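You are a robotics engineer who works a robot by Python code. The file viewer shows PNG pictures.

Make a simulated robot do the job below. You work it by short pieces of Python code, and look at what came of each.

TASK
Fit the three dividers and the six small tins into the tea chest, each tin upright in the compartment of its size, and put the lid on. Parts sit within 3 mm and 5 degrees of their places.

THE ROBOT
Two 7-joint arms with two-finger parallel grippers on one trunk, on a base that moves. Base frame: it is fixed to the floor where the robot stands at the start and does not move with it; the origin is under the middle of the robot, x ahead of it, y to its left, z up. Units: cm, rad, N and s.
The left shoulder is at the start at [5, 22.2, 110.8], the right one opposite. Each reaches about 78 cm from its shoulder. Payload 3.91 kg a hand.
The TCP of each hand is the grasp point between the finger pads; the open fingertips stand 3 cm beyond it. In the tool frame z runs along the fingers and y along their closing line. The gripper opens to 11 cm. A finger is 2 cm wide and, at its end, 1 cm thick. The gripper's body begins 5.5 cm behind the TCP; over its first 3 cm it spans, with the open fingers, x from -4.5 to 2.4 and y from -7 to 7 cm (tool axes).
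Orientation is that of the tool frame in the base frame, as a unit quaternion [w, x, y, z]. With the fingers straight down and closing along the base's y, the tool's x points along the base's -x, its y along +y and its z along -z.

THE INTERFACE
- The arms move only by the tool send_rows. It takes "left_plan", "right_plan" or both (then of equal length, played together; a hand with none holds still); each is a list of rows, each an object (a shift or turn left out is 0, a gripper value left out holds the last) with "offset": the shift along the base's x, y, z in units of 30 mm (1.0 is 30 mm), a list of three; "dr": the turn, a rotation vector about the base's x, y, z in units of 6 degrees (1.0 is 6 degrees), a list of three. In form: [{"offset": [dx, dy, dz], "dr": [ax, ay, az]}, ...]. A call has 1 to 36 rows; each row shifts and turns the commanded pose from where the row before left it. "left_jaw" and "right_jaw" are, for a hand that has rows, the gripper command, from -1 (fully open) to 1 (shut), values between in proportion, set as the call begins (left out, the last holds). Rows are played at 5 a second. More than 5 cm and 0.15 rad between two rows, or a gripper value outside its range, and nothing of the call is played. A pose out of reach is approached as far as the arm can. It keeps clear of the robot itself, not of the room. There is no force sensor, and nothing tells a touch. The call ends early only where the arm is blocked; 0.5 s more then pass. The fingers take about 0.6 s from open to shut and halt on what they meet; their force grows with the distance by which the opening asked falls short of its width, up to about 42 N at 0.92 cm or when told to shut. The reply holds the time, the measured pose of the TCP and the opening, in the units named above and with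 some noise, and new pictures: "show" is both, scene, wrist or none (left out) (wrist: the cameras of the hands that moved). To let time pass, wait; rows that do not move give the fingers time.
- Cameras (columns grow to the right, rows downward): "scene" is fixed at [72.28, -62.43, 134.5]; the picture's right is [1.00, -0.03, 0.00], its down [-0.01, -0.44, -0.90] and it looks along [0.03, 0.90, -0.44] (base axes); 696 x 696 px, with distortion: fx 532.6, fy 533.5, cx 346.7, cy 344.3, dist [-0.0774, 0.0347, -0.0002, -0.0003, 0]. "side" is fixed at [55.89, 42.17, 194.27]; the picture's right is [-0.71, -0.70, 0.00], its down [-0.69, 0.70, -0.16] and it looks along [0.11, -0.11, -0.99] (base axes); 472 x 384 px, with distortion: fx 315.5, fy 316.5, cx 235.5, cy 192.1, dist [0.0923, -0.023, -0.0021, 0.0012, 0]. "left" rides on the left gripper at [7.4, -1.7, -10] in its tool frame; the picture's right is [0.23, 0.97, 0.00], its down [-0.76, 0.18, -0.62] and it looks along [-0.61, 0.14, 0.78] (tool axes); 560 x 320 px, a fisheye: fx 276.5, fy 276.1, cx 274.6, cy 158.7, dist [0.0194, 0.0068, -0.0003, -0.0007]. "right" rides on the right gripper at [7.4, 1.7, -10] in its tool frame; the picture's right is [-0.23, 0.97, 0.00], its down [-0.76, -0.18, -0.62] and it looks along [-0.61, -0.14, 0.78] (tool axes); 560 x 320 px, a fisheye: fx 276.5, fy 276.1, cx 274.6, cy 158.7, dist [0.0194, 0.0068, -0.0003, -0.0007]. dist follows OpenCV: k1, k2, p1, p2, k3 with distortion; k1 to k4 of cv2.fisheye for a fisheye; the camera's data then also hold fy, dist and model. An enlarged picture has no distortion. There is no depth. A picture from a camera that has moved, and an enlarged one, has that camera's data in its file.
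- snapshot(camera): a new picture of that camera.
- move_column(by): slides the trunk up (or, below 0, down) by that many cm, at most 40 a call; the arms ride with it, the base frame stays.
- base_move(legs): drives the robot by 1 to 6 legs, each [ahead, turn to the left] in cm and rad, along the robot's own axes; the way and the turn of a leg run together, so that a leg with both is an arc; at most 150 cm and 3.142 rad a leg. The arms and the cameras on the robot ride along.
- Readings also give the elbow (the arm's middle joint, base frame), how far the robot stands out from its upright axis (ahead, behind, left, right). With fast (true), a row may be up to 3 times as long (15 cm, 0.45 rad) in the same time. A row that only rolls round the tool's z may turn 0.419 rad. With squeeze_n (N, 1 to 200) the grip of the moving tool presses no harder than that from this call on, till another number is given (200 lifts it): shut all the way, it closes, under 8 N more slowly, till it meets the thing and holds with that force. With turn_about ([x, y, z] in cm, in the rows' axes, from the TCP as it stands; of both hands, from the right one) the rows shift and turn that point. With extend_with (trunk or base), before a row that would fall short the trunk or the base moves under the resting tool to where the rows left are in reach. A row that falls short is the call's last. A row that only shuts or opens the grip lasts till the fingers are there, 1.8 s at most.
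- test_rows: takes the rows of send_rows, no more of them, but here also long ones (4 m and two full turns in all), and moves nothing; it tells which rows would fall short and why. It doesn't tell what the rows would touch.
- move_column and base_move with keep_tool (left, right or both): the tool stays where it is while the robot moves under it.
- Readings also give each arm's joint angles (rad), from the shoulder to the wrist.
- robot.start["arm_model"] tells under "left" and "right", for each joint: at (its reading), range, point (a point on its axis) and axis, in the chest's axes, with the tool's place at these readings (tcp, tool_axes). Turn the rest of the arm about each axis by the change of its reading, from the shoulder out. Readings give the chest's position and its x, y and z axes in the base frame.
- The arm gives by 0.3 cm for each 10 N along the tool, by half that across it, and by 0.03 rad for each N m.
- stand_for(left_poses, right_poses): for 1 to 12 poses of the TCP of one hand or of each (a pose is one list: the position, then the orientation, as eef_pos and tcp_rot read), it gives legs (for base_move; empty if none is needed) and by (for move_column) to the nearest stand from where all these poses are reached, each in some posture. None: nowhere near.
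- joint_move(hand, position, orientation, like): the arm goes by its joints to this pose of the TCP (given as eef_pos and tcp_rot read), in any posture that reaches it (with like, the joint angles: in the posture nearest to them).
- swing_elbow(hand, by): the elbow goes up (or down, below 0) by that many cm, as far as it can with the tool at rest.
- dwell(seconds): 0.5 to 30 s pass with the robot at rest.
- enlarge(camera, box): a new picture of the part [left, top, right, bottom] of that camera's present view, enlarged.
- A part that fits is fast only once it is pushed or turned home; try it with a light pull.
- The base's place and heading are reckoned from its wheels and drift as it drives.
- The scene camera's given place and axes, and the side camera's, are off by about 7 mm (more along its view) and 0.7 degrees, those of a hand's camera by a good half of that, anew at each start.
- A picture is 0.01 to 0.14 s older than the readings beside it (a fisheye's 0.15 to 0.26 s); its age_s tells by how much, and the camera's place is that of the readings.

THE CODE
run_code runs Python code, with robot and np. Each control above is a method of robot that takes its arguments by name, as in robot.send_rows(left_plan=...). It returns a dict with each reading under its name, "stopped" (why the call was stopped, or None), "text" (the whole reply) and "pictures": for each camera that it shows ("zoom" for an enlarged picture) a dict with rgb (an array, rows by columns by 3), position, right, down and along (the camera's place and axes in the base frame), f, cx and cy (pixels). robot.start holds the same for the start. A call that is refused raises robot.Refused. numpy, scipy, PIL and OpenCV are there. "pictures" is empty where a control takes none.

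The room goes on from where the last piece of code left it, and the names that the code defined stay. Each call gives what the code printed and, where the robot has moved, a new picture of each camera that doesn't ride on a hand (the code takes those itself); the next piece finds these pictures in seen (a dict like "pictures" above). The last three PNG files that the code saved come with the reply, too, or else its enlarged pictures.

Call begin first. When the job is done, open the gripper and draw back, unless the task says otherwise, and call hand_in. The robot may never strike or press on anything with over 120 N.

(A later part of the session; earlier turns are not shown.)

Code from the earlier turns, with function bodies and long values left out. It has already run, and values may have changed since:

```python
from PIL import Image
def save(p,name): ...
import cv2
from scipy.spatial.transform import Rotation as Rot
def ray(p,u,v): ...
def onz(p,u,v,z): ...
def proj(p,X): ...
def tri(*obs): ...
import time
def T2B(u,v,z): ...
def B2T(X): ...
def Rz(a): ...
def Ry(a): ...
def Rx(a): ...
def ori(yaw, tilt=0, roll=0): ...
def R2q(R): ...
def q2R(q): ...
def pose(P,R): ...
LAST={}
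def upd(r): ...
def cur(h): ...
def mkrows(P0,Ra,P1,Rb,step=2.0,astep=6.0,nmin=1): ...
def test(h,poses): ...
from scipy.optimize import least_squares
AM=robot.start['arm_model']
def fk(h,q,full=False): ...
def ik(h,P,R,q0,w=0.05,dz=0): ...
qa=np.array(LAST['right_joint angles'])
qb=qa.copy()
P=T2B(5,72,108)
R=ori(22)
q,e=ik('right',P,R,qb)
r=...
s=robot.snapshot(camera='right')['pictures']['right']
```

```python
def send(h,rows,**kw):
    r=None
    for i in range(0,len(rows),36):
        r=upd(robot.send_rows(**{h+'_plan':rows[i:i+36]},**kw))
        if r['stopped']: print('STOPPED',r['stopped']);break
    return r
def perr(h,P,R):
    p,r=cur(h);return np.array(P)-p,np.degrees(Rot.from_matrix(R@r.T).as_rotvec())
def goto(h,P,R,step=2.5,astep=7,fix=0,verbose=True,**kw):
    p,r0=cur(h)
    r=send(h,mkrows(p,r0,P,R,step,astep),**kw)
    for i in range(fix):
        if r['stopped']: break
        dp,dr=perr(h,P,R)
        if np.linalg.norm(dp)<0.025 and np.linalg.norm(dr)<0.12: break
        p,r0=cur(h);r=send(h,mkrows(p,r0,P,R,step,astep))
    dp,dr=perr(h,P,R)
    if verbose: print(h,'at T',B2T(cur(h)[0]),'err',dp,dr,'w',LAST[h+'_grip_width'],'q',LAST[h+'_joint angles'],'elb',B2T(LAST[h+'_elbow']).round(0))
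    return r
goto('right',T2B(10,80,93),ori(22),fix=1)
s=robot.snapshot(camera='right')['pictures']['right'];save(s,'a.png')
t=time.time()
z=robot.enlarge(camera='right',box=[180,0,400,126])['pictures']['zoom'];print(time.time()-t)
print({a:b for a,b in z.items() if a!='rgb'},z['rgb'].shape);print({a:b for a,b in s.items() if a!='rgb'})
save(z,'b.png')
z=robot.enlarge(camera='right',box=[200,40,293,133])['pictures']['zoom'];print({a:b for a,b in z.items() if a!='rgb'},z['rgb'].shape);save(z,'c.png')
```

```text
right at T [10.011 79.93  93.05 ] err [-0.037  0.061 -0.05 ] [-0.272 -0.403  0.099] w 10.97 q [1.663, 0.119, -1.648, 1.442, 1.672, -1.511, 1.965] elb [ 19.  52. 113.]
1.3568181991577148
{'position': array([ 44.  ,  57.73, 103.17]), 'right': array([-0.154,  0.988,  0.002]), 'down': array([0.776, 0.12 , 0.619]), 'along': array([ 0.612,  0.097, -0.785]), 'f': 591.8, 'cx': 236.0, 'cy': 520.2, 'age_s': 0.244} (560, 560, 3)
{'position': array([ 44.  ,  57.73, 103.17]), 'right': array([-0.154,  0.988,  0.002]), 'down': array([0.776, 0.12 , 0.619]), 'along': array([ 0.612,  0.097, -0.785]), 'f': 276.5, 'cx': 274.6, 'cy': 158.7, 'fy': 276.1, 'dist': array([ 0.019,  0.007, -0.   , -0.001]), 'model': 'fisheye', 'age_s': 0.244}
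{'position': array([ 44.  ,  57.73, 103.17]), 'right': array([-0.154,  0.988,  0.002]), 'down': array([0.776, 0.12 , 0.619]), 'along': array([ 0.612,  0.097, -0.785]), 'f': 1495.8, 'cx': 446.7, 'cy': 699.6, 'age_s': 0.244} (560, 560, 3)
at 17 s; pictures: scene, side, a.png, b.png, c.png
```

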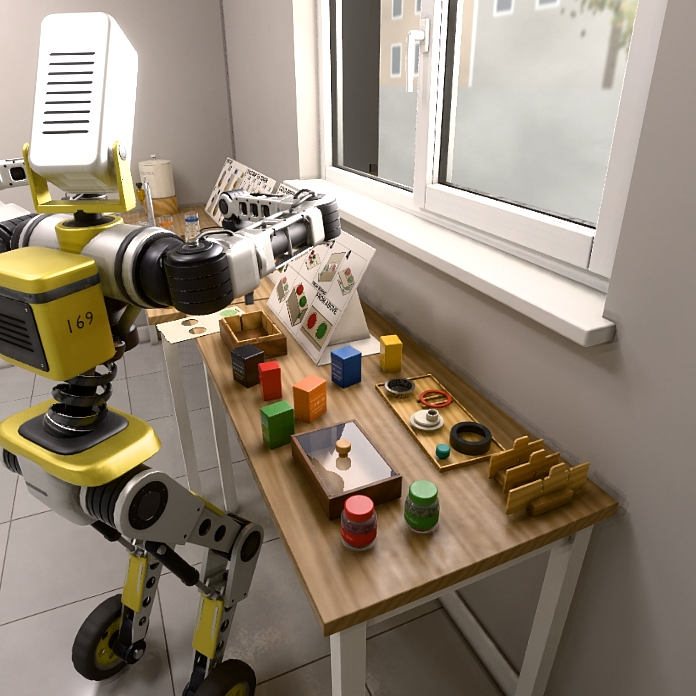

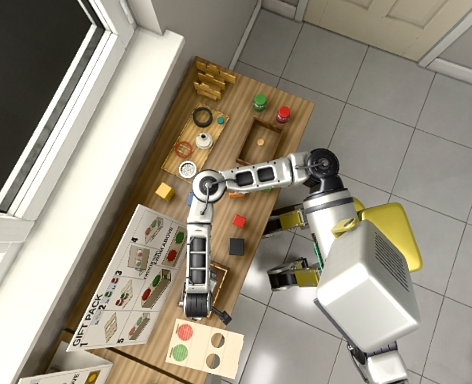

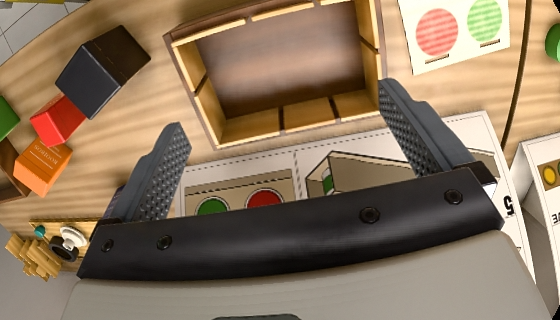

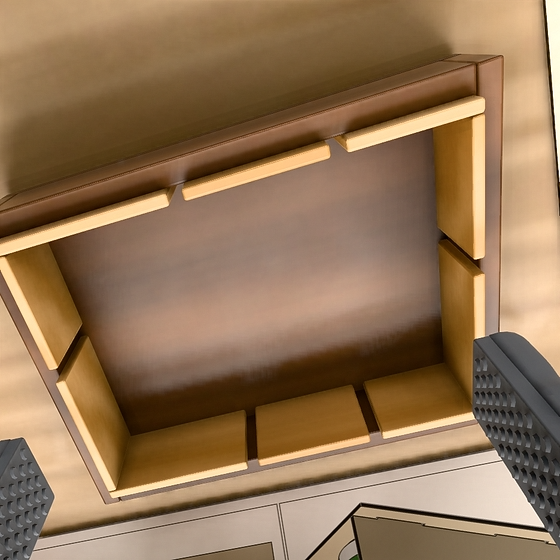

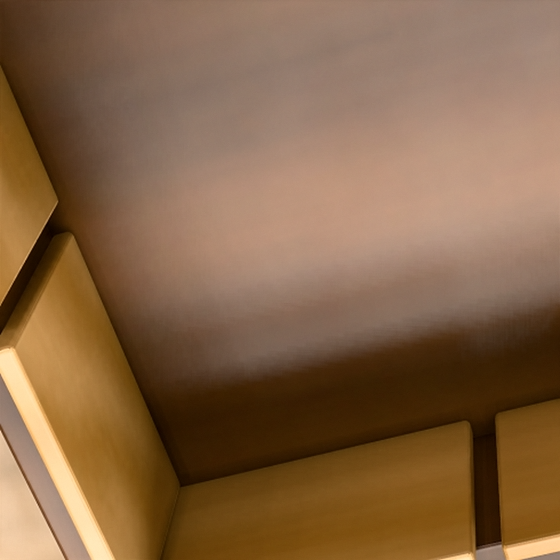

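```python
import pickle,os
CAMT={'right':np.array([7.4,1.7,-10]),'left':np.array([7.4,-1.7,-10])}
def camR(h):
    s=1 if h=='right' else -1
    M=np.array([[-0.2273*s,0.9738,0],[-0.7624,-0.1778*s,-0.6223],[-0.606,-0.1416*s,0.7827]]).T
    U,_,Vt=np.linalg.svd(M);return U@Vt
def viewpose(h,X,R,D,px=(275,90)):
    a=np.array([(px[0]-274.6)/276.5,(px[1]-158.7)/276.1]);th=np.linalg.norm(a)
    d=np.r_[a/th*np.sin(th),np.cos(th)]
    return np.array(X)-R@(CAMT[h]+D*camR(h)@d)
VIEWS={}
def shot(h,name,box):
    z=robot.enlarge(camera=h,box=[int(round(b)) for b in box])['pictures']['zoom']
    z=dict(z);z['hand']=h
    if h in('left','right'): z['tcp']=cur(h);z['q']=list(LAST[h+'_joint angles'])
    VIEWS[name]=z;return z
def sheet(names,fn,cols=3,sz=560):
    ims=[cv2.resize(VIEWS[n]['rgb'],(sz,sz),interpolation=cv2.INTER_AREA) for n in names]
    while len(ims)%cols: ims.append(np.zeros_like(ims[0]))
    Image.fromarray(np.vstack([np.hstack(ims[i:i+cols]) for i in range(0,len(ims),cols)])).save(fn)
CH=T2B(13.5,81,77)
plan=[(22,0,0,33),(22,20,0,35),(-20,0,0,33),(67,0,0,33),(112,0,0,33),(112,-18,0,31),(157,0,0,35),(67,15,15,36),(22,-15,-12,32)]
for i,(y,t,ro,D) in enumerate(plan):
    R=ori(y,t,ro);P=viewpose('right',CH,R,D);q,e=ik('right',P,R,np.array(LAST['right_joint angles']));print(i,B2T(P),round(e,2),q)
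```

```text
0 [ 7.702 82.335 97.093] 0.0 [ 1.728  0.004 -1.597  1.322  1.73  -1.585  1.966]
1 [-0.196 82.519 95.339] 0.0 [ 1.811 -0.258 -1.707  1.428  1.573 -1.648  2.309]
2 [10.085 85.872 97.093] 0.0 [ 1.731 -0.106 -1.629  1.047  1.746 -1.586  2.532]
3 [ 8.456 77.844 97.093] 0.0 [ 1.713  0.159 -1.566  1.55   1.71  -1.601  1.257]
4 [12.165 75.202 97.093] 0.0 [ 1.693  0.287 -1.548  1.608  1.69  -1.624  0.404]
5 [12.349 81.892 95.92 ] 0.0 [ 1.668 -0.178 -1.625  0.845  1.722 -1.894  0.105]
6 [17.091 75.261 98.917] 0.0 [ 1.701  0.322 -1.516  1.477  1.686 -1.678 -0.543]
7 [ 7.686 69.031 96.891] 0.0 [ 1.692  0.62  -1.546  2.213  1.477 -1.298  1.454]
8 [13.075 86.204 96.27 ] 0.5 [ 1.64  -0.391 -1.568  0.254  1.807 -1.881  1.306]
at 17 s; pictures: none, as the robot has not moved
```

```python
plan[8]=(22,-12,0,30)
for i in [0,1,8,2,3,7,4,5,6]:
    y,t,ro,D=plan[i]
    R=ori(y,t,ro);P=viewpose('right',CH,R,D)
    r=goto('right',P,R)
    if r['stopped']: break
    upd(robot.dwell(seconds=0.5))
    shot('right',f'c{i}',[165,0,385,200])
sheet([f'c{i}' for i in range(9)],'a.png')
```

```text
right at T [ 7.853 82.355 97.   ] err [-0.132 -0.075  0.093] [0.428 0.2   0.099] w 10.97 q [1.74, -0.002, -1.613, 1.314, 1.747, -1.581, 1.962] elb [ 17.  55. 116.]
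right at T [-0.275 82.393 95.41 ] err [ 0.026  0.147 -0.071] [-0.369  0.14  -0.671] w 10.97 q [1.831, -0.26, -1.719, 1.442, 1.587, -1.628, 2.314] elb [ 11.  60. 118.]
right at T [12.511 82.22  94.94 ] err [ 0.153 -0.112 -0.006] [ 0.236 -0.003 -0.055] w 10.97 q [1.634, 0.079, -1.564, 1.145, 1.829, -1.58, 1.721] elb [ 19.  53. 112.]
right at T [10.221 85.788 97.04 ] err [-0.158  0.027  0.053] [ 0.113 -0.02   0.282] w 10.97 q [1.733, -0.103, -1.641, 1.058, 1.754, -1.574, 2.543] elb [ 15.  57. 116.]
right at T [ 8.353 77.882 97.11 ] err [ 0.109  0.004 -0.017] [-0.032 -0.159 -0.317] w 10.97 q [1.709, 0.161, -1.569, 1.559, 1.709, -1.593, 1.258] elb [ 20.  51. 115.]
right at T [ 7.812 68.987 96.96 ] err [-0.133 -0.006 -0.069] [-0.146  0.08   0.143] w 10.97 q [1.686, 0.623, -1.534, 2.22, 1.473, -1.306, 1.457] elb [ 24.  39. 114.]
right at T [12.039 75.098 97.11 ] err [ 0.078  0.143 -0.017] [ 0.19  -0.128 -0.429] w 10.97 q [1.705, 0.286, -1.578, 1.614, 1.705, -1.597, 0.4] elb [ 22.  48. 115.]
right at T [12.334 81.914 95.93 ] err [ 0.022 -0.015 -0.01 ] [ 0.292  0.115 -0.04 ] w 10.97 q [1.677, -0.19, -1.667, 0.833, 1.756, -1.874, 0.098] elb [ 13.  59. 114.]
right at T [17.261 75.157 98.73 ] err [-0.196  0.033  0.187] [ 0.067 -0.248  0.317] w 10.97 q [1.709, 0.33, -1.536, 1.485, 1.7, -1.658, -0.538] elb [ 22.  47. 115.]
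at 37 s; pictures: scene, side, a.png
```

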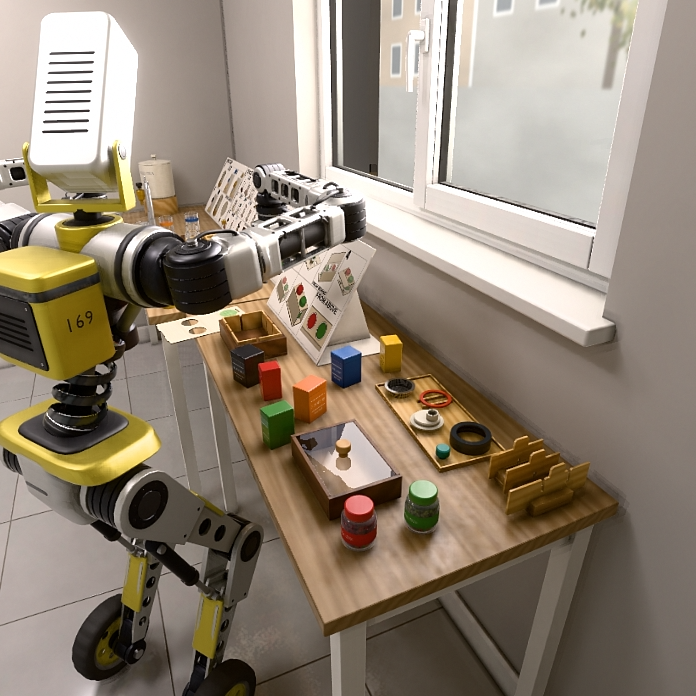

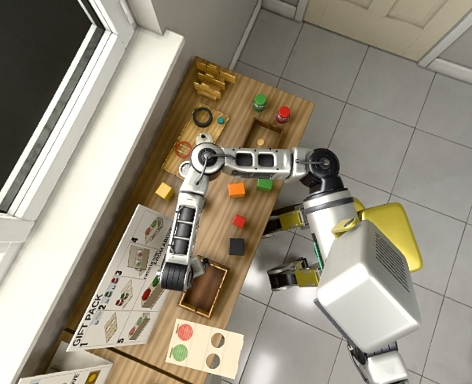

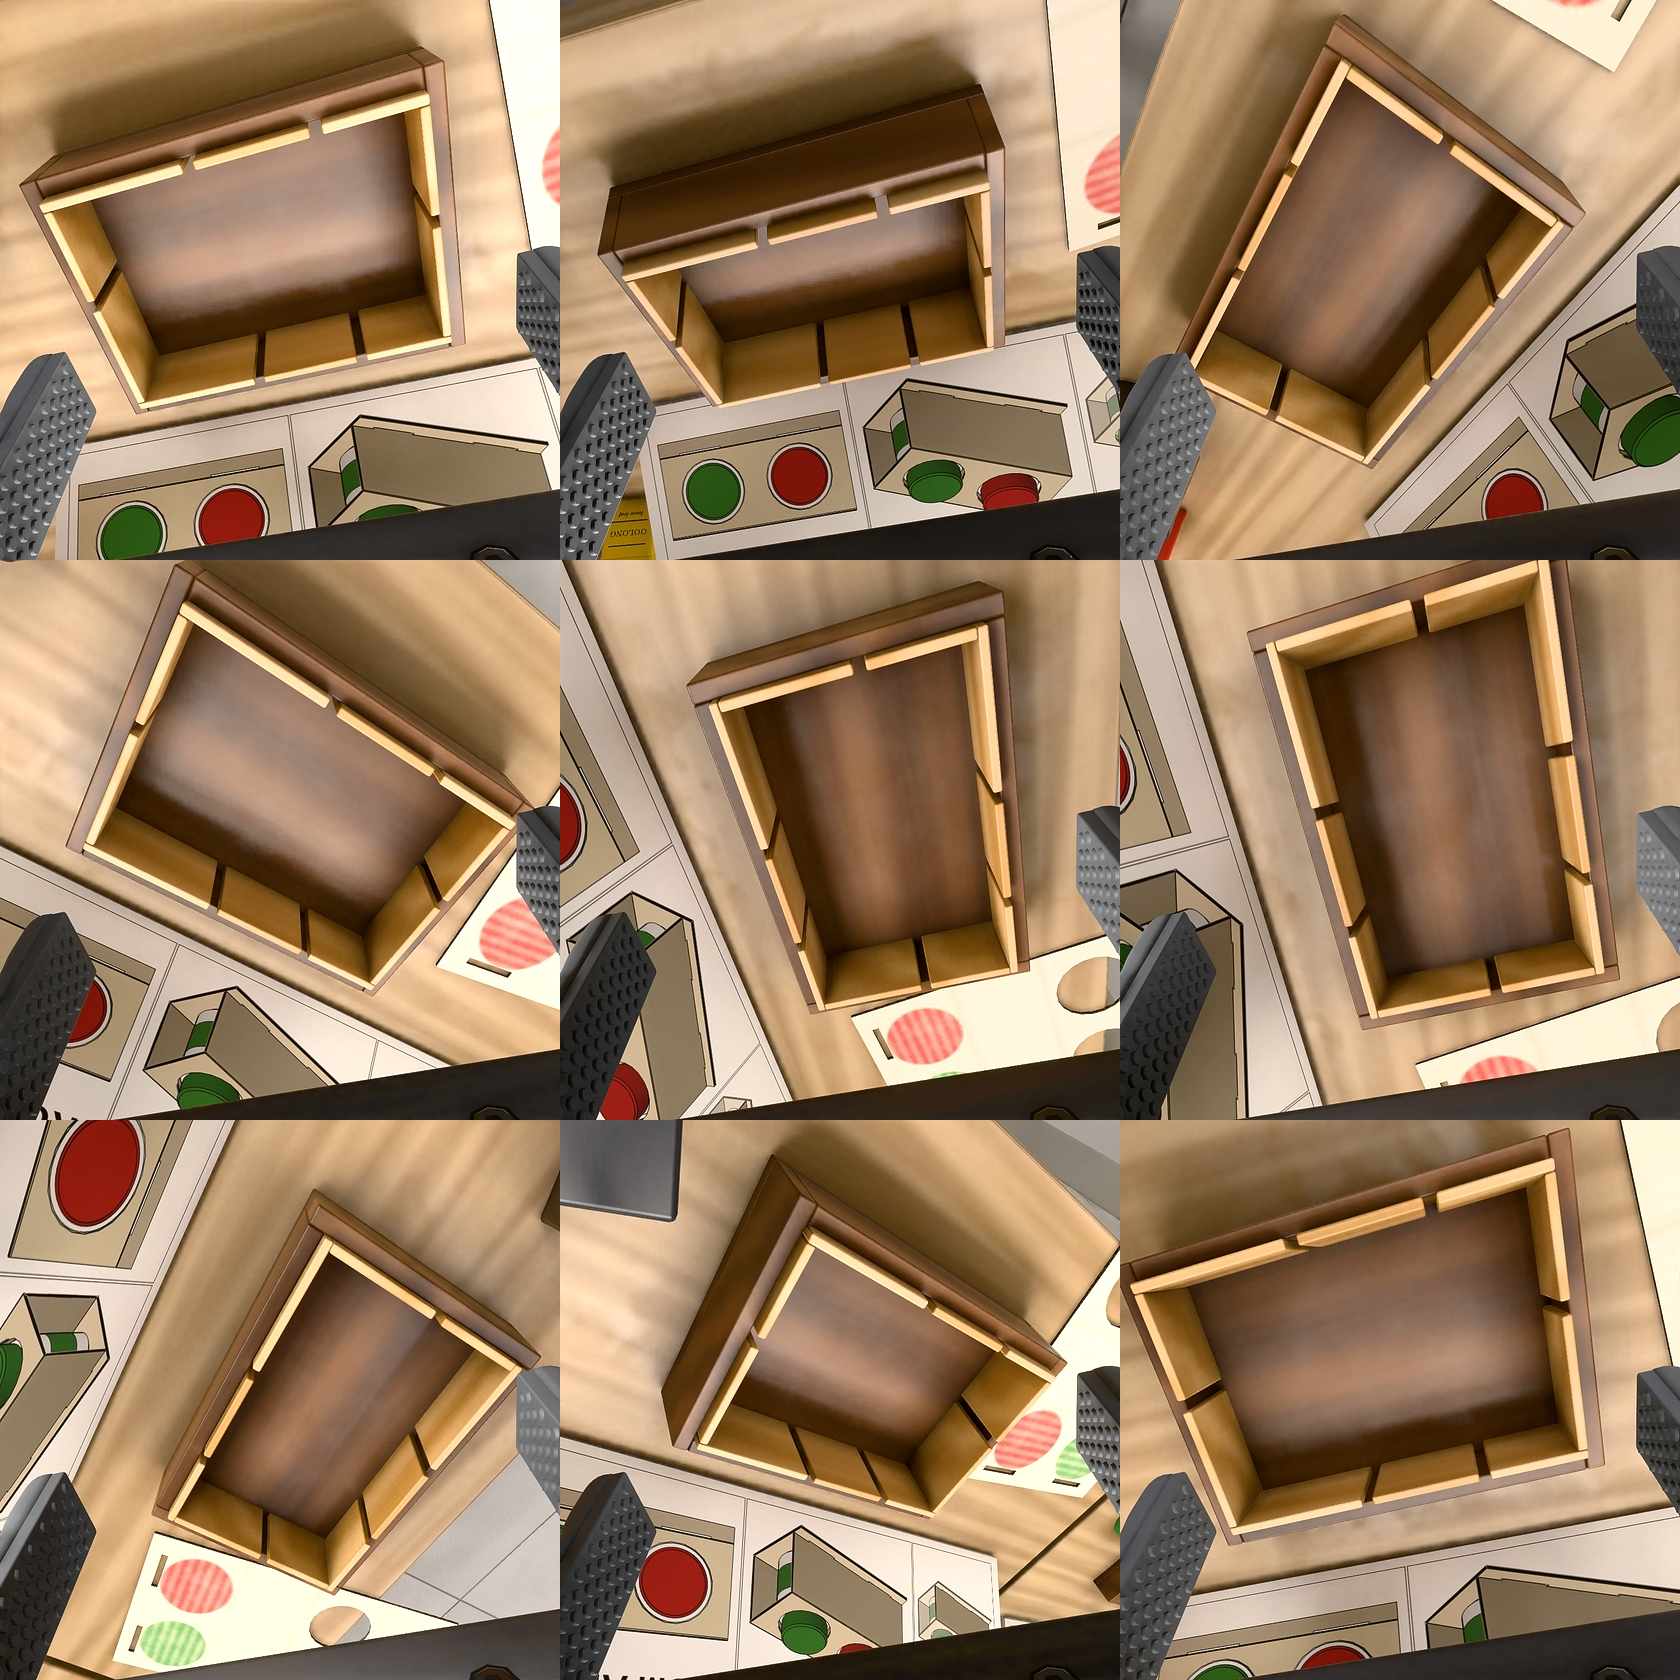

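```python
obs={'c0':dict(A=(40,202),B=(429,92),C=(451,343),D=(143,408)),'c1':dict(A=(62,263),B=(428,170),C=(432,350),D=(158,406)),
'c2':dict(B=(223,61),C=(446,221),D=(249,461)),'c3':dict(A=(185,41),B=(516,263),C=(370,430),D=(83,290)),
'c4':dict(A=(428,63),B=(458,412),C=(257,449),D=(149,144)),'c5':dict(B=(484,413),C=(254,460),D=(146,85)),
'c6':dict(D=(324,116),A=(524,249),B=(333,470),C=(168,399)),'c7':dict(A=(249,107),B=(496,252),C=(372,396),D=(137,328)),'c8':dict(A=(11,163),B=(433,38),C=(468,338),D=(115,416))}
CAL={'right':np.zeros(6),'left':np.zeros(6),'scene':np.zeros(6),'side':np.zeros(6)}
def camof(z,cal=None,extra=None):
    if cal is None: cal=CAL[z['hand']]
    R=np.array([z['right'],z['down'],z['along']]).T
    U,_,Vt=np.linalg.svd(R);R=U@Vt
    o=np.array(z['position'])+R@cal[:3];R=R@Rot.from_rotvec(np.radians(cal[3:6])).as_matrix()
    if extra is not None:
        o=o+extra[:3];R=Rot.from_rotvec(np.radians(extra[3:6])).as_matrix()@R
    return o,R
def pj(z,X,cal=None,extra=None):
    o,R=camof(z,cal,extra);c=(np.atleast_2d(X)-o)@R
    return np.c_[c[:,0]/c[:,2]*z['f']+z['cx'],c[:,1]/c[:,2]*z['f']+z['cy']]
def cz(z):
    o,R=camof(z,None,z.get('extra'));d=dict(z);d.update(position=o,right=R[:,0],down=R[:,1],along=R[:,2]);return d
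names='ABCD'
X0=np.array([tri(*[(VIEWS[v],*o[n]) for v,o in obs.items() if n in o])[0] for n in names]);print(B2T(X0))
def f(x):
    X=x[6:].reshape(-1,3)
    return np.concatenate([pj(VIEWS[v],X[names.index(n)],x[:6])[0]-np.array(p) for v,o in obs.items() for n,p in o.items()])
s=least_squares(f,np.r_[np.zeros(6),X0.ravel()]);print(s.x[:6],np.sqrt(np.mean(s.fun**2)),np.sqrt(np.mean(f(np.r_[np.zeros(6),X0.ravel()])**2)))
X=s.x[6:].reshape(-1,3);print(B2T(X));print([np.linalg.norm(X[i]-X[(i+1)%4]) for i in range(4)])
print(np.sqrt(np.diag(np.linalg.inv(s.jac.T@s.jac)))[:9]);print(s.fun.reshape(-1,2).T.round(1))
print(VIEWS['c0']['right'].tolist(),VIEWS['c0']['f'])
```

```text
[[ 5.821 72.125 81.007]
 [ 5.416 88.525 81.177]
 [16.513 88.805 81.329]
 [17.045 72.444 81.159]]
[ 0.481  0.006  1.435  0.644 -1.694  0.537] 2.087779243816832 4.30838651362405
[[ 6.094 72.491 80.928]
 [ 6.081 88.233 80.864]
 [16.698 88.264 80.991]
 [16.836 72.55  80.978]]
[np.float64(15.742123465233618), np.float64(10.61698025855192), np.float64(15.71524369575685), np.float64(10.742869259042466)]
[0.091 0.127 0.446 0.188 0.214 0.317 0.074 0.154 0.088]
[[-0.5 -2.2  0.6 -0.9 -3.4 -1.   1.7  1.7 -1.7 -2.9 -1.  -1.1 -0.5  1.2  0.6 -1.7 -0.6  2.4 -1.4  0.2 -3.9 -0.9 -0.5 -1.4 -0.5  1.   2.4  0.1  1.
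  -1.7  5.4  3.7  4.1  2.2]
 [-1.9 -1.8 -1.7  0.2  5.5  2.7 -2.5  0.4 -2.4  3.3  2.8 -2.4 -2.5 -0.3 -2.9  0.1 -2.4  0.2  1.2  0.  -1.9 -0.6  2.5  0.7  0.9 -1.1 -2.5  2.1  0.4
  -2.9  1.1  2.4  2.5  0.9]]
[-0.1545, 0.988, -0.0043] 594.4
at 37 s; pictures: none, as the robot has not moved
```

```python
from scipy.ndimage import map_coordinates,gaussian_filter
from scipy.sparse import lil_matrix
EDG=[(a,b) for a in range(8) for b in range(a+1,8) if bin(a^b).count('1')==1]
BITS=np.array([[(i>>k)&1 for k in range(3)] for i in range(8)],float)
def hidden(o,P,boxes,eps=0.03):
    d=P-o;h=np.zeros(len(P),bool)
    with np.errstate(divide='ignore',invalid='ignore'):
        for lo,hi in boxes:
            t0=(np.array(lo)+eps-o)/d;t1=(np.array(hi)-eps-o)/d
            a=np.minimum(t0,t1).max(1);b=np.maximum(t0,t1).min(1)
            h|=(a<b)&(a<1)&(b>0)
    return h
def samples(boxes,sp=0.4,skip=None):
    bi=[];F=[];Dr=[]
    for i,(lo,hi) in enumerate(boxes):
        for a,b in EDG:
            k=int(np.argmax(BITS[b]-BITS[a]));L=hi[k]-lo[k]
            if L<0.8 and sp>0.2: continue
            if skip and skip(i,BITS[a],k): continue
            n=max(1,int((L-0.3)/sp))
            for t in (np.arange(n)+.5)/n:
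                tt=(0.15+t*(L-0.3))/L if L>0.35 else 0.5
                bi.append(i);F.append(BITS[a]+tt*(BITS[b]-BITS[a]));Dr.append(BITS[b]-BITS[a])
    return np.array(bi),np.array(F),np.array(Dr)
def spts(boxes,S):
    B=np.array(boxes,float);return B[S[0],0]+S[1]*(B[S[0],1]-B[S[0],0])
def grad_search(z,uv,n,w,thr=5,sig=0.8):
    key='_g%.1f'%sig
    if key not in z: z[key]=gaussian_filter(z['rgb'].astype(np.float32),(sig,sig,0))
    s=np.arange(-w-1,w+1.01,0.5);tg=np.c_[-n[:,1],n[:,0]];prof=0
    for k in(-1.5,0,1.5):
        pts=uv[:,None,:]+s[None,:,None]*n[:,None,:]+k*tg[:,None,:]
        prof=prof+np.stack([map_coordinates(z[key][...,c],[pts[...,1],pts[...,0]],order=1,mode='nearest') for c in range(3)],-1)/3
    g=np.linalg.norm(prof[:,2:]-prof[:,:-2],axis=-1);ss=s[1:-1]
    gi=g[:,1:-1];pk=(gi>=g[:,:-2])&(gi>=g[:,2:])
    sc=np.where(pk,gi*np.exp(-0.5*(ss[1:-1]/(0.7*w))**2),0);j=sc.argmax(1)+1;i=np.arange(len(uv))
    a,b,c=g[i,j-1],g[i,j],g[i,j+1];off=0.5*(a-c)/(a-2*b+c-1e-9)*0.5
    ok=(sc.max(1)>0)&(b>thr)
    return ss[j]+np.clip(off,-.5,.5),ok
def gripmask(z,uv):
    # true where the gripper's body or open fingers cover the view (in nominal fisheye pixels)
    x=(uv[:,0]-z['cx'])/z['f'];y=(uv[:,1]-z['cy'])/z['f'];r=np.hypot(x,y)+1e-9;th=np.arctan(r)
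    U=274.6+276.5*th*x/r;V=158.7+276.1*th*y/r
    if z['hand']=='left': U=549.2-U
    if z['hand'] not in('left','right'): return np.zeros(len(uv),bool)
    m=V>(222-(U-100)*0.15-4)
    if z.get('open',True):
        m|=(U<197)&(V>118+np.maximum(0,165-U)*1.1)
        m|=(U>372)&(V>72+np.maximum(0,U-410)*1.0)
    return m
def world(R,t,P): return P@R.T+t
def collect(z,boxes,R,t,S,w,cal=None,extra=None,thr=5,occ=None):
    P=spts(boxes,S);o,Rc=camof(z,cal,extra)
    vis=~hidden(R.T@(o-t),P,boxes)
    W=world(R,t,P);uv=pj(z,W,cal,extra);uv2=pj(z,world(R,t,P+0.05*S[2]),cal,extra)
    tg=uv2-uv;ln=np.linalg.norm(tg,axis=1);tg/=ln[:,None]+1e-9;n=np.c_[-tg[:,1],tg[:,0]]
    H,Wd=z['rgb'].shape[:2]
    vis&=(uv[:,0]>w+2)&(uv[:,0]<Wd-w-3)&(uv[:,1]>w+2)&(uv[:,1]<H-w-3)&~gripmask(z,uv)&(((W-o)@Rc[:,2])>1)&(ln>0.25*np.median(ln))
    if occ is not None: vis&=~occ(o,W)
    idx=np.where(vis)[0]
    if len(idx)==0: return idx,uv[idx],n[idx]
    d,ok=grad_search(z,uv[idx],n[idx],w,thr)
    idx=idx[ok];return idx,uv[idx]+d[ok,None]*n[idx],n[idx]
def drawbox(z,boxes,R,t,cal=None,extra=None,img=None,sc=2,col=(0,255,0),skip=None):
    if img is None: img=cv2.resize(z['rgb'],None,fx=sc,fy=sc,interpolation=cv2.INTER_CUBIC)
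    S=samples(boxes,0.12,skip);P=spts(boxes,S);o,Rc=camof(z,cal,extra)
    vis=~hidden(R.T@(o-t),P,boxes)
    for u,v in pj(z,world(R,t,P[vis]),cal,extra):
        if abs(u)<5000 and abs(v)<5000: cv2.circle(img,(int(round((u+.5)*sc-.5)),int(round((v+.5)*sc-.5))),1,col,-1)
    return img
CK=['x','y','yaw','zt','la','lb','t','oa','ob','ho','hb','hf','ga','gb1','gb2','gw']
def chest(p):
    d=dict(zip(CK,p));la,lb,t,oa,ob=d['la'],d['lb'],d['t'],d['oa'],d['ob'];zf=-d['hf'];zo=-d['ho'];zb=-d['hb'];g=d['gw']/2
    B=[]
    for s in(-1,1):
        a0,a1=sorted([s*la,s*(la-t)])
        for b0,b1 in[(-lb,d['gb1']-g),(d['gb1']+g,d['gb2']-g),(d['gb2']+g,lb)]: B.append(([a0,b0,zf],[a1,b1,0]))
        b0,b1=sorted([s*lb,s*(lb-t)])
        for a0,a1 in[(-la+t,d['ga']-g),(d['ga']+g,la-t)]: B.append(([a0,b0,zf],[a1,b1,0]))
    for s in(-1,1):
        a0,a1=sorted([s*la,s*oa]);B.append(([a0,-lb,zb],[a1,lb,zo]))
        b0,b1=sorted([s*lb,s*ob]);B.append(([-oa,b0,zb],[oa,b1,zo]))
    B.append(([-la,-lb,zb],[la,lb,zf]))
    return B,Rz(d['yaw']),np.array([d['x'],d['y'],d['zt']])
c=X.mean(0);cal0=s.x[:6].copy();CAL['right']=cal0
Rc0=Rz(22)
def loc(v,u,vv,z=c[2]): return (onz(cz(VIEWS[v]),u,vv,z)-c)@Rc0
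for a in [(181,167),(194,163),(309,128),(322,124),(255,379),(265,377),(99,303),(102,311),(436,214),(437,228)]: print(a,loc('c0',*a))
print('outer top',tri((cz(VIEWS['c0']),444,62),(cz(VIEWS['c1']),444,147),(cz(VIEWS['c8']),450,9))[0]-c)
print('floor corner',tri((cz(VIEWS['c0']),160,355),(cz(VIEWS['c1']),165,344),(cz(VIEWS['c8']),142,370))[0]-c)
print('bottom corner',tri((cz(VIEWS['c0']),422,46),(cz(VIEWS['c1']),421,84))[0]-c)
```

```text
(181, 167) [-5.101 -1.797  0.   ]
(194, 163) [-5.113 -1.248  0.   ]
(309, 128) [-5.207  3.404  0.   ]
(322, 124) [-5.219  3.909  0.   ]
(255, 379) [ 5.112 -1.682  0.   ]
(265, 377) [ 5.117 -1.169  0.   ]
(99, 303) [-0.534 -7.479  0.   ]
(102, 311) [-0.133 -7.517  0.   ]
(436, 214) [-0.807  7.739  0.   ]
(437, 228) [-0.22   7.725  0.   ]
outer top [-8.839  5.606 -0.274]
floor corner [ 7.081 -5.1   -3.92 ]
bottom corner [-8.926  5.631 -4.729]
at 37 s; pictures: none, as the robot has not moved
```

```python
def fit(model,p0,vn,sig_p,ws=(7,5,3,2),calfree=None,sv=(0.08,0.25),skip=None,ex0=None,sp=0.4,thr=5,verbose=True,occ=None,spx=1.0):
    # model(p)->(boxes,R,t); sig_p prior sd about p0; calfree: hand whose mount is fitted; sv: per-view sd (cm,deg) or None
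    p0=np.array(p0,float);p=p0.copy();nP=len(p);nv=len(vn)
    cal=CAL[calfree].copy() if calfree else None
    ex=np.array([VIEWS[v].get('extra',np.zeros(6)) for v in vn]) if ex0 is None else ex0.copy()
    for w in ws:
        B,R,t=model(p);S=samples(B,sp,skip)
        D=[collect(VIEWS[v],B,R,t,S,w,cal if VIEWS[v]['hand']==calfree else None,ex[i],thr,occ) for i,v in enumerate(vn)]
        def unpack(x):
            k=nP;c=None
            if calfree: c=x[k:k+6];k+=6
            e=x[k:].reshape(-1,6) if sv else ex
            return x[:nP],c,e
        def res(x,split=False):
            pp,c,e=unpack(x);B,R,t=model(pp);W=world(R,t,spts(B,S));out=[]
            for i,v in enumerate(vn):
                idx,uv,n=D[i]
                out.append(((pj(VIEWS[v],W[idx],c if VIEWS[v]['hand']==calfree else None,e[i])-uv)*n).sum(1) if len(idx) else np.zeros(0))
            if split: return out
            r=np.concatenate(out);k=max(0.6,w/4)
            r=np.sign(r)*k*np.sqrt(np.log1p((r/k)**2))/spx/2
            pr=[(pp-p0)/sig_p]
            if calfree: pr.append(c/0.4)
            if sv: pr.append((e/np.repeat(sv,3)).ravel())
            return np.concatenate([r]+pr)
        x0=np.r_[p,cal if calfree else [],ex.ravel() if sv else []]
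        s=least_squares(res,x0,method='trf',max_nfev=12,diff_step=None,x_scale=1.0)
        p,cal,ex=unpack(s.x);rr=res(s.x,True)
        if verbose: print('w',w,'n',[len(a) for a in rr],'mad',[round(float(np.median(np.abs(a))),2) if len(a) else None for a in rr])
    sd=np.sqrt(np.diag(np.linalg.inv(s.jac.T@s.jac)))
    return p,cal,ex,sd
p0=[c[0],c[1],22,c[2],5.33,7.86,0.4,6.1,8.6,0.8,5.5,4.8,-0.42,-1.47,3.65,0.55]
vn=[f'c{i}' for i in range(9)]
t0=time.time()
pc,cal,ex,sd=fit(chest,p0,vn,np.array([2,2,5,2]+[.5]*12),ws=(9,7,5,4,3,2),calfree='right')
print(time.time()-t0);print(dict(zip(CK,pc.round(3))));print(sd[:22]);print(cal);print(ex)
ims=[drawbox(VIEWS[v],*chest(pc),cal,ex[vn.index(v)],sc=1.5) for v in('c0','c1','c4','c8')]
Image.fromarray(np.vstack([np.hstack(ims[:2]),np.hstack(ims[2:])])).save('a.png')
```

```text
w 9 n [753, 664, 710, 694, 704, 646, 717, 723, 615] mad [0.43, 0.64, 0.46, 0.57, 0.43, 0.35, 0.58, 0.67, 0.47]
w 7 n [751, 677, 724, 694, 712, 637, 734, 730, 618] mad [0.31, 0.31, 0.4, 0.35, 0.33, 0.27, 0.44, 0.35, 0.3]
w 5 n [753, 676, 723, 694, 712, 638, 731, 729, 614] mad [0.23, 0.24, 0.34, 0.27, 0.33, 0.23, 0.38, 0.25, 0.26]
w 4 n [754, 671, 717, 692, 711, 637, 731, 757, 614] mad [0.21, 0.21, 0.31, 0.23, 0.32, 0.24, 0.36, 0.22, 0.25]
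w 3 n [747, 671, 715, 691, 709, 636, 732, 730, 608] mad [0.2, 0.19, 0.28, 0.22, 0.28, 0.24, 0.31, 0.21, 0.24]
w 2 n [742, 668, 712, 684, 707, 630, 722, 721, 610] mad [0.21, 0.19, 0.27, 0.2, 0.24, 0.23, 0.25, 0.21, 0.25]
14.500401496887207
{'x': np.float64(52.369), 'y': np.float64(59.823), 'yaw': np.float64(23.319), 'zt': np.float64(81.681), 'la': np.float64(5.473), 'lb': np.float64(8.11), 't': np.float64(0.371), 'oa': np.float64(6.239), 'ob': np.float64(8.897), 'ho': np.float64(0.746), 'hb': np.float64(5.566), 'hf': np.float64(4.671), 'ga': np.float64(-0.59), 'gb1': np.float64(-1.545), 'gb2': np.float64(3.73), 'gw': np.float64(0.542)}
[0.047 0.043 0.233 0.151 0.05  0.074 0.005 0.057 0.081 0.013 0.057 0.045 0.009 0.017 0.035 0.01  0.071 0.124 0.312 0.096 0.167 0.192]
[-0.093  0.178  0.057 -0.062 -0.343  0.061]
[[-0.03  -0.021  0.01  -0.054 -0.091 -0.005]
 [-0.015 -0.054  0.037 -0.091 -0.036 -0.024]
 [ 0.021 -0.005 -0.017 -0.039 -0.008 -0.152]
 [ 0.016 -0.012  0.008 -0.035  0.006 -0.009]
 [ 0.014  0.037 -0.096  0.013 -0.035  0.038]
 [-0.002 -0.047  0.058 -0.161 -0.048 -0.069]
 [-0.016  0.028 -0.062  0.062  0.056  0.03 ]
 [-0.026 -0.009  0.032 -0.005  0.013  0.045]
 [ 0.037  0.083  0.03   0.16  -0.008 -0.022]]
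at 37 s; pictures: a.png
```

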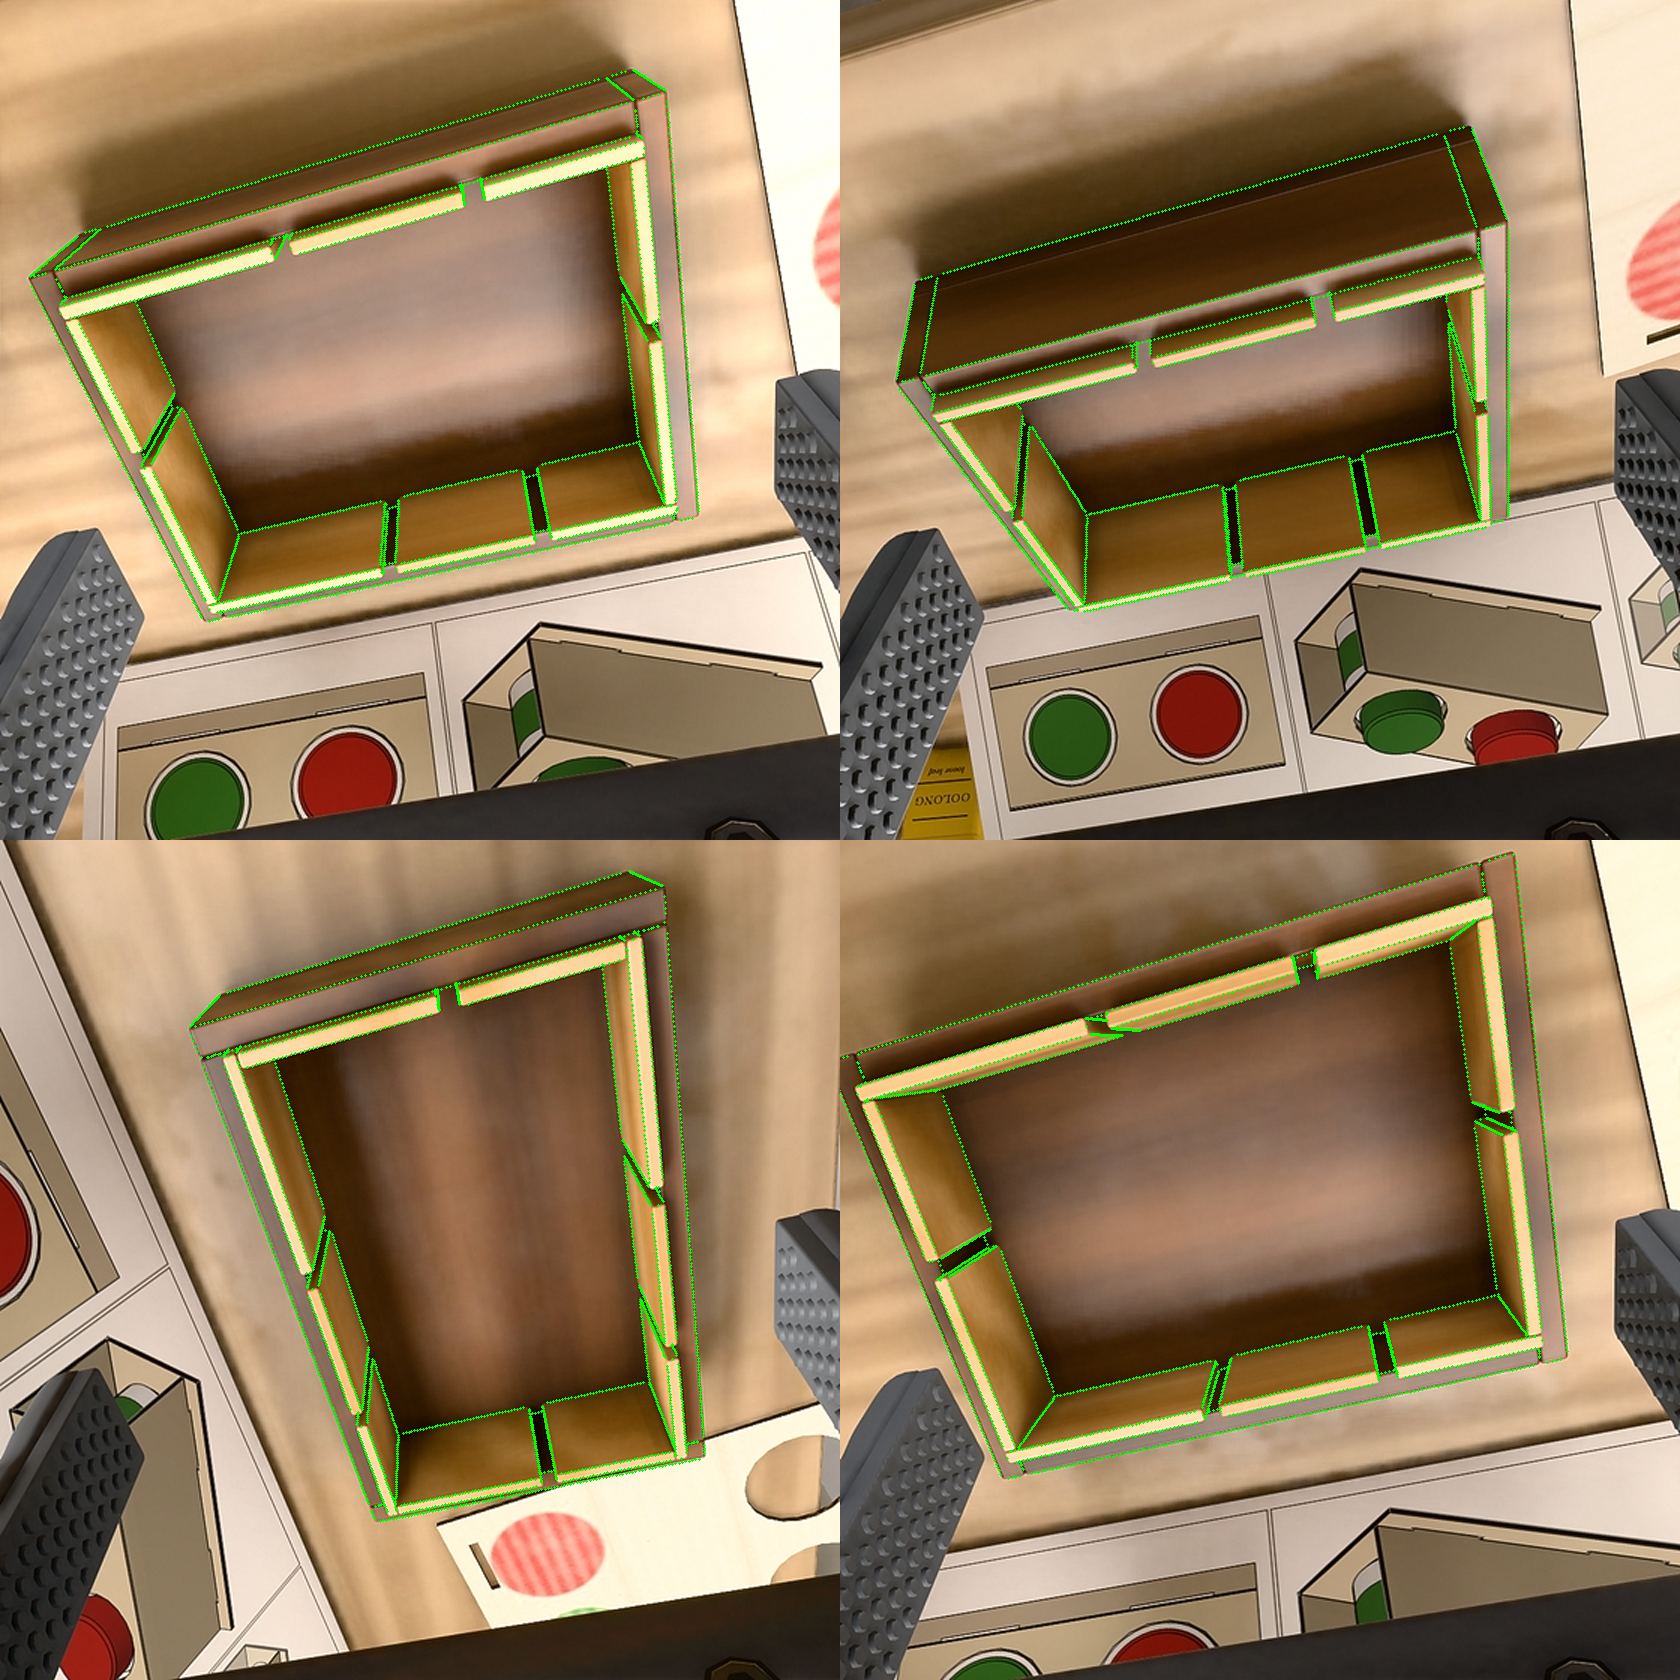

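```python
CAL['right']=cal.copy()
for v,e in zip(vn,ex): VIEWS[v]['extra']=e
def fpx(h,X):
    # nominal fisheye pixels of world points, from the present pose
    P,R=cur(h);c=((np.atleast_2d(X)-P)@R-CAMT[h])@camR(h)
    r=np.hypot(c[:,0],c[:,1])+1e-9;th=np.arctan2(r,c[:,2]);th=th*(1+0.0194*th**2+0.0068*th**4)
    return np.c_[274.6+276.5*th*c[:,0]/r,158.7+276.1*th*c[:,1]/r]
def boxfor(h,X,m=8,minw=60):
    uv=fpx(h,X);lo=uv.min(0)-m;hi=uv.max(0)+m;c=(lo+hi)/2;hw=np.maximum((hi-lo)/2,minw/2)
    return [max(0,c[0]-hw[0]),max(0,c[1]-hw[1]),min(560,c[0]+hw[0]),min(320,c[1]+hw[1])]
def corners(B,R,t):
    B=np.array(B,float);lo=B[:,0].min(0);hi=B[:,1].max(0);return world(R,t,lo+BITS*(hi-lo))
CC=corners(*chest(pc));CH=np.array([pc[0],pc[1],79.])
plan2=[(112,0,0,24,(280,100)),(112,0,0,46,(275,40)),(112,0,0,42,(275,150)),(22,0,0,46,(275,150)),(22,0,0,44,(275,35)),(22,0,0,38,(120,60)),(22,0,0,23,(280,100))]
for i,(y,t,ro,D,px) in enumerate(plan2):
    R=ori(y,t,ro);P=viewpose('right',CH,R,D,px)
    q,e=ik('right',P,R,np.array(LAST['right_joint angles']))
    print(i,B2T(P),round(e,2))
    if e>0.1 or P[2]<87: continue
    r=goto('right',P,R)
    if r['stopped']: break
    upd(robot.dwell(seconds=0.5))
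    shot('right',f'c{i+9}',boxfor('right',CC))
vn=[v for v in VIEWS if v[0]=='c'];print(vn)
sheet(vn[9:],'a.png',4,420)
```

```text
0 [11.116 77.248 90.511] 0.0
right at T [10.857 77.485 90.37 ] err [ 0.329 -0.123  0.141] [ 0.064  0.095 -0.27 ] w 10.97 q [1.609, 0.204, -1.665, 1.548, 1.609, -1.487, 0.417] elb [ 21.  50. 112.]
1 [ 10.637  76.968 113.662] 0.0
right at T [ 10.721  76.828 113.78 ] err [-0.131  0.098 -0.118] [0.    0.    0.079] w 10.97 q [2.051, 0.147, -1.494, 1.295, 2.0, -1.827, 0.304] elb [ 17.  50. 125.]
2 [  7.435  63.263 102.684] 0.0
right at T [  7.489  63.089 102.72 ] err [-0.115  0.141 -0.036] [-0.095  0.064  0.238] w 10.97 q [1.927, 0.578, -1.534, 2.121, 1.944, -1.609, 0.637] elb [ 23.  39. 120.]
3 [ -7.991  84.791 105.892] 0.0
right at T [ -8.131  84.758 105.95 ] err [ 0.118  0.084 -0.058] [-0.269  0.181  0.212] w 10.97 q [2.136, -0.36, -1.669, 1.164, 2.169, -1.524, 2.135] elb [  6.  59. 125.]
4 [  9.265  80.77  111.904] 0.0
right at T [  9.437  80.831 111.72 ] err [-0.137 -0.121  0.184] [ 0.022 -0.112 -0.013] w 10.97 q [2.133, 0.002, -1.71, 1.14, 2.14, -1.688, 1.782] elb [ 14.  52. 126.]
5 [ 14.735  99.806 100.277] 6.93
6 [ 8.758 80.491 89.615] 0.0
right at T [ 8.617 80.536 89.55 ] err [0.148 0.011 0.065] [ 0.134 -0.091 -0.013] w 10.97 q [1.826, 0.017, -1.958, 1.428, 1.895, -1.246, 1.955] elb [ 17.  54. 118.]
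['c0', 'c1', 'c8', 'c2', 'c3', 'c7', 'c4', 'c5', 'c6', 'c9', 'c10', 'c11', 'c12', 'c13', 'c15']
at 53 s; pictures: scene, side, a.png
```

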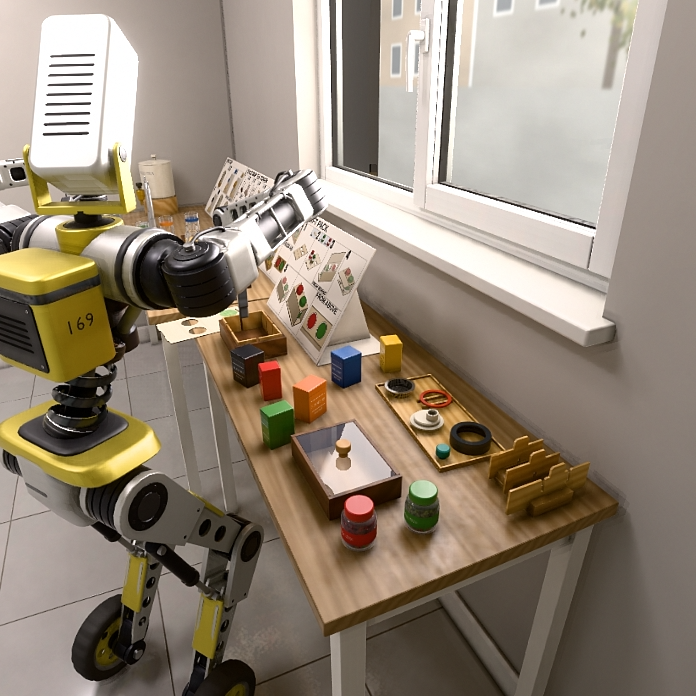

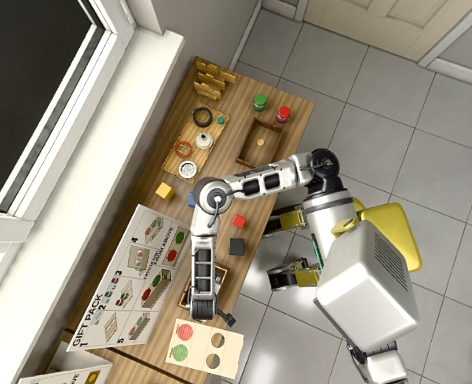

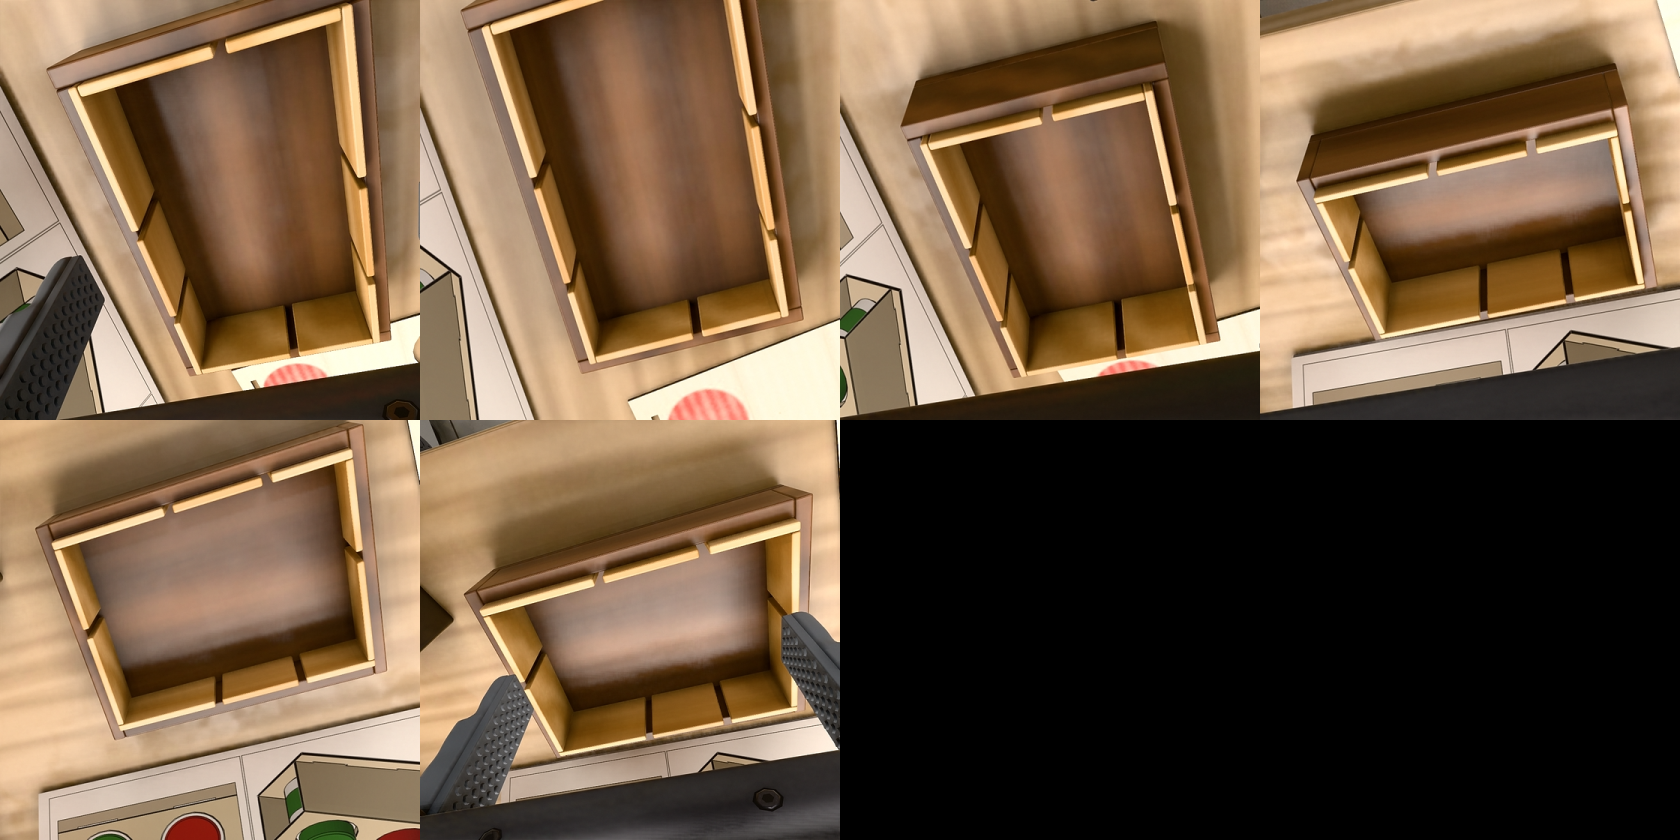

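```python
t0=time.time()
pc,cal,ex,sd=fit(chest,pc,vn,np.array([2,2,5,2]+[.5]*12),ws=(9,6,4,3,2),calfree='right',sv=(0.05,0.12))
print(time.time()-t0);print({k:round(float(a),3) for k,a in zip(CK,pc)});print(sd[:22]);print(cal);print(ex)
CAL['right']=cal.copy()
for v,e in zip(vn,ex): VIEWS[v]['extra']=e
def jaw(h,w,n=3,**kw):
    j=float(np.clip(1-2*w/11.0,-1,1))
    r=upd(robot.send_rows(**{h+'_plan':[{'offset':[0,0,0]}]*n,h+'_jaw':j},**kw));return r[h+'_grip_width']
goto('right',T2B(8.6,80.5,94),ori(22))
for w in (11,6,2,0):
    wm=jaw('right',w);print(w,wm)
    z=shot('right',f'f{w}',[160,60,400,200] if w>5 else [225,70,335,180]);z['w']=wm
sheet(['f11','f6','f2','f0'],'a.png',2,700)
```

```text
w 9 n [753, 676, 616, 720, 693, 730, 712, 637, 731, 668, 563, 621, 735, 702, 619] mad [0.34, 0.37, 0.32, 0.46, 0.39, 0.44, 0.37, 0.27, 0.55, 0.5, 0.4, 0.36, 0.43, 0.49, 0.51]
w 6 n [756, 681, 621, 727, 699, 732, 716, 644, 736, 674, 561, 620, 739, 708, 622] mad [0.25, 0.26, 0.27, 0.36, 0.29, 0.29, 0.33, 0.24, 0.41, 0.4, 0.35, 0.28, 0.31, 0.3, 0.39]
w 4 n [757, 680, 620, 725, 697, 734, 715, 644, 736, 678, 567, 620, 729, 705, 622] mad [0.21, 0.21, 0.27, 0.32, 0.23, 0.22, 0.32, 0.24, 0.36, 0.37, 0.31, 0.27, 0.27, 0.28, 0.36]
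w 3 n [752, 676, 614, 725, 696, 733, 713, 642, 735, 679, 571, 617, 731, 703, 622] mad [0.2, 0.2, 0.25, 0.29, 0.23, 0.24, 0.29, 0.25, 0.32, 0.32, 0.31, 0.26, 0.24, 0.27, 0.34]
w 2 n [745, 673, 615, 720, 689, 723, 711, 635, 723, 672, 564, 622, 723, 701, 620] mad [0.2, 0.21, 0.25, 0.27, 0.21, 0.26, 0.24, 0.24, 0.26, 0.3, 0.29, 0.27, 0.2, 0.27, 0.33]
30.16432809829712
{'x': 52.356, 'y': 59.794, 'yaw': 23.393, 'zt': 81.712, 'la': 5.492, 'lb': 8.136, 't': 0.371, 'oa': 6.262, 'ob': 8.931, 'ho': 0.761, 'hb': 5.584, 'hf': 4.688, 'ga': -0.59, 'gb1': -1.551, 'gb2': 3.744, 'gw': 0.541}
[0.023 0.023 0.151 0.1   0.01  0.015 0.003 0.011 0.016 0.009 0.022 0.015 0.006 0.008 0.009 0.007 0.046 0.068 0.1   0.047 0.103 0.122]
[-0.135  0.208 -0.066 -0.076 -0.263  0.01 ]
[[-0.018 -0.029  0.016 -0.07  -0.047 -0.016]
 [-0.023 -0.056  0.037 -0.096 -0.035 -0.059]
 [ 0.022  0.075  0.016  0.144 -0.017 -0.019]
 [ 0.018 -0.026 -0.015 -0.041  0.005 -0.129]
 [-0.001 -0.02   0.002 -0.05  -0.002 -0.011]
 [-0.032 -0.022  0.032 -0.009  0.029  0.039]
 [-0.002  0.032 -0.08  -0.029 -0.034  0.023]
 [-0.008 -0.067  0.044 -0.169 -0.029 -0.063]
 [-0.031  0.018 -0.04   0.025  0.036  0.018]
 [ 0.063  0.015  0.012  0.049 -0.082 -0.039]
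 [-0.007 -0.     0.008 -0.009  0.017  0.027]
 [ 0.014  0.02  -0.02  -0.009 -0.087 -0.023]
 [-0.002  0.019  0.012  0.066 -0.033  0.069]
 [ 0.007  0.037  0.008  0.17  -0.078  0.037]
 [-0.     0.004 -0.032  0.021  0.026  0.063]]
right at T [ 8.661 80.432 94.27 ] err [-0.082  0.04  -0.27 ] [ 0.     0.    -0.013] w 10.97 q [1.892, 0.038, -1.888, 1.428, 1.943, -1.333, 1.939] elb [ 17.  54. 119.]
11 10.97
6 5.99
2 2.0
0 0.0
at 58 s; pictures: scene, side, a.png
```

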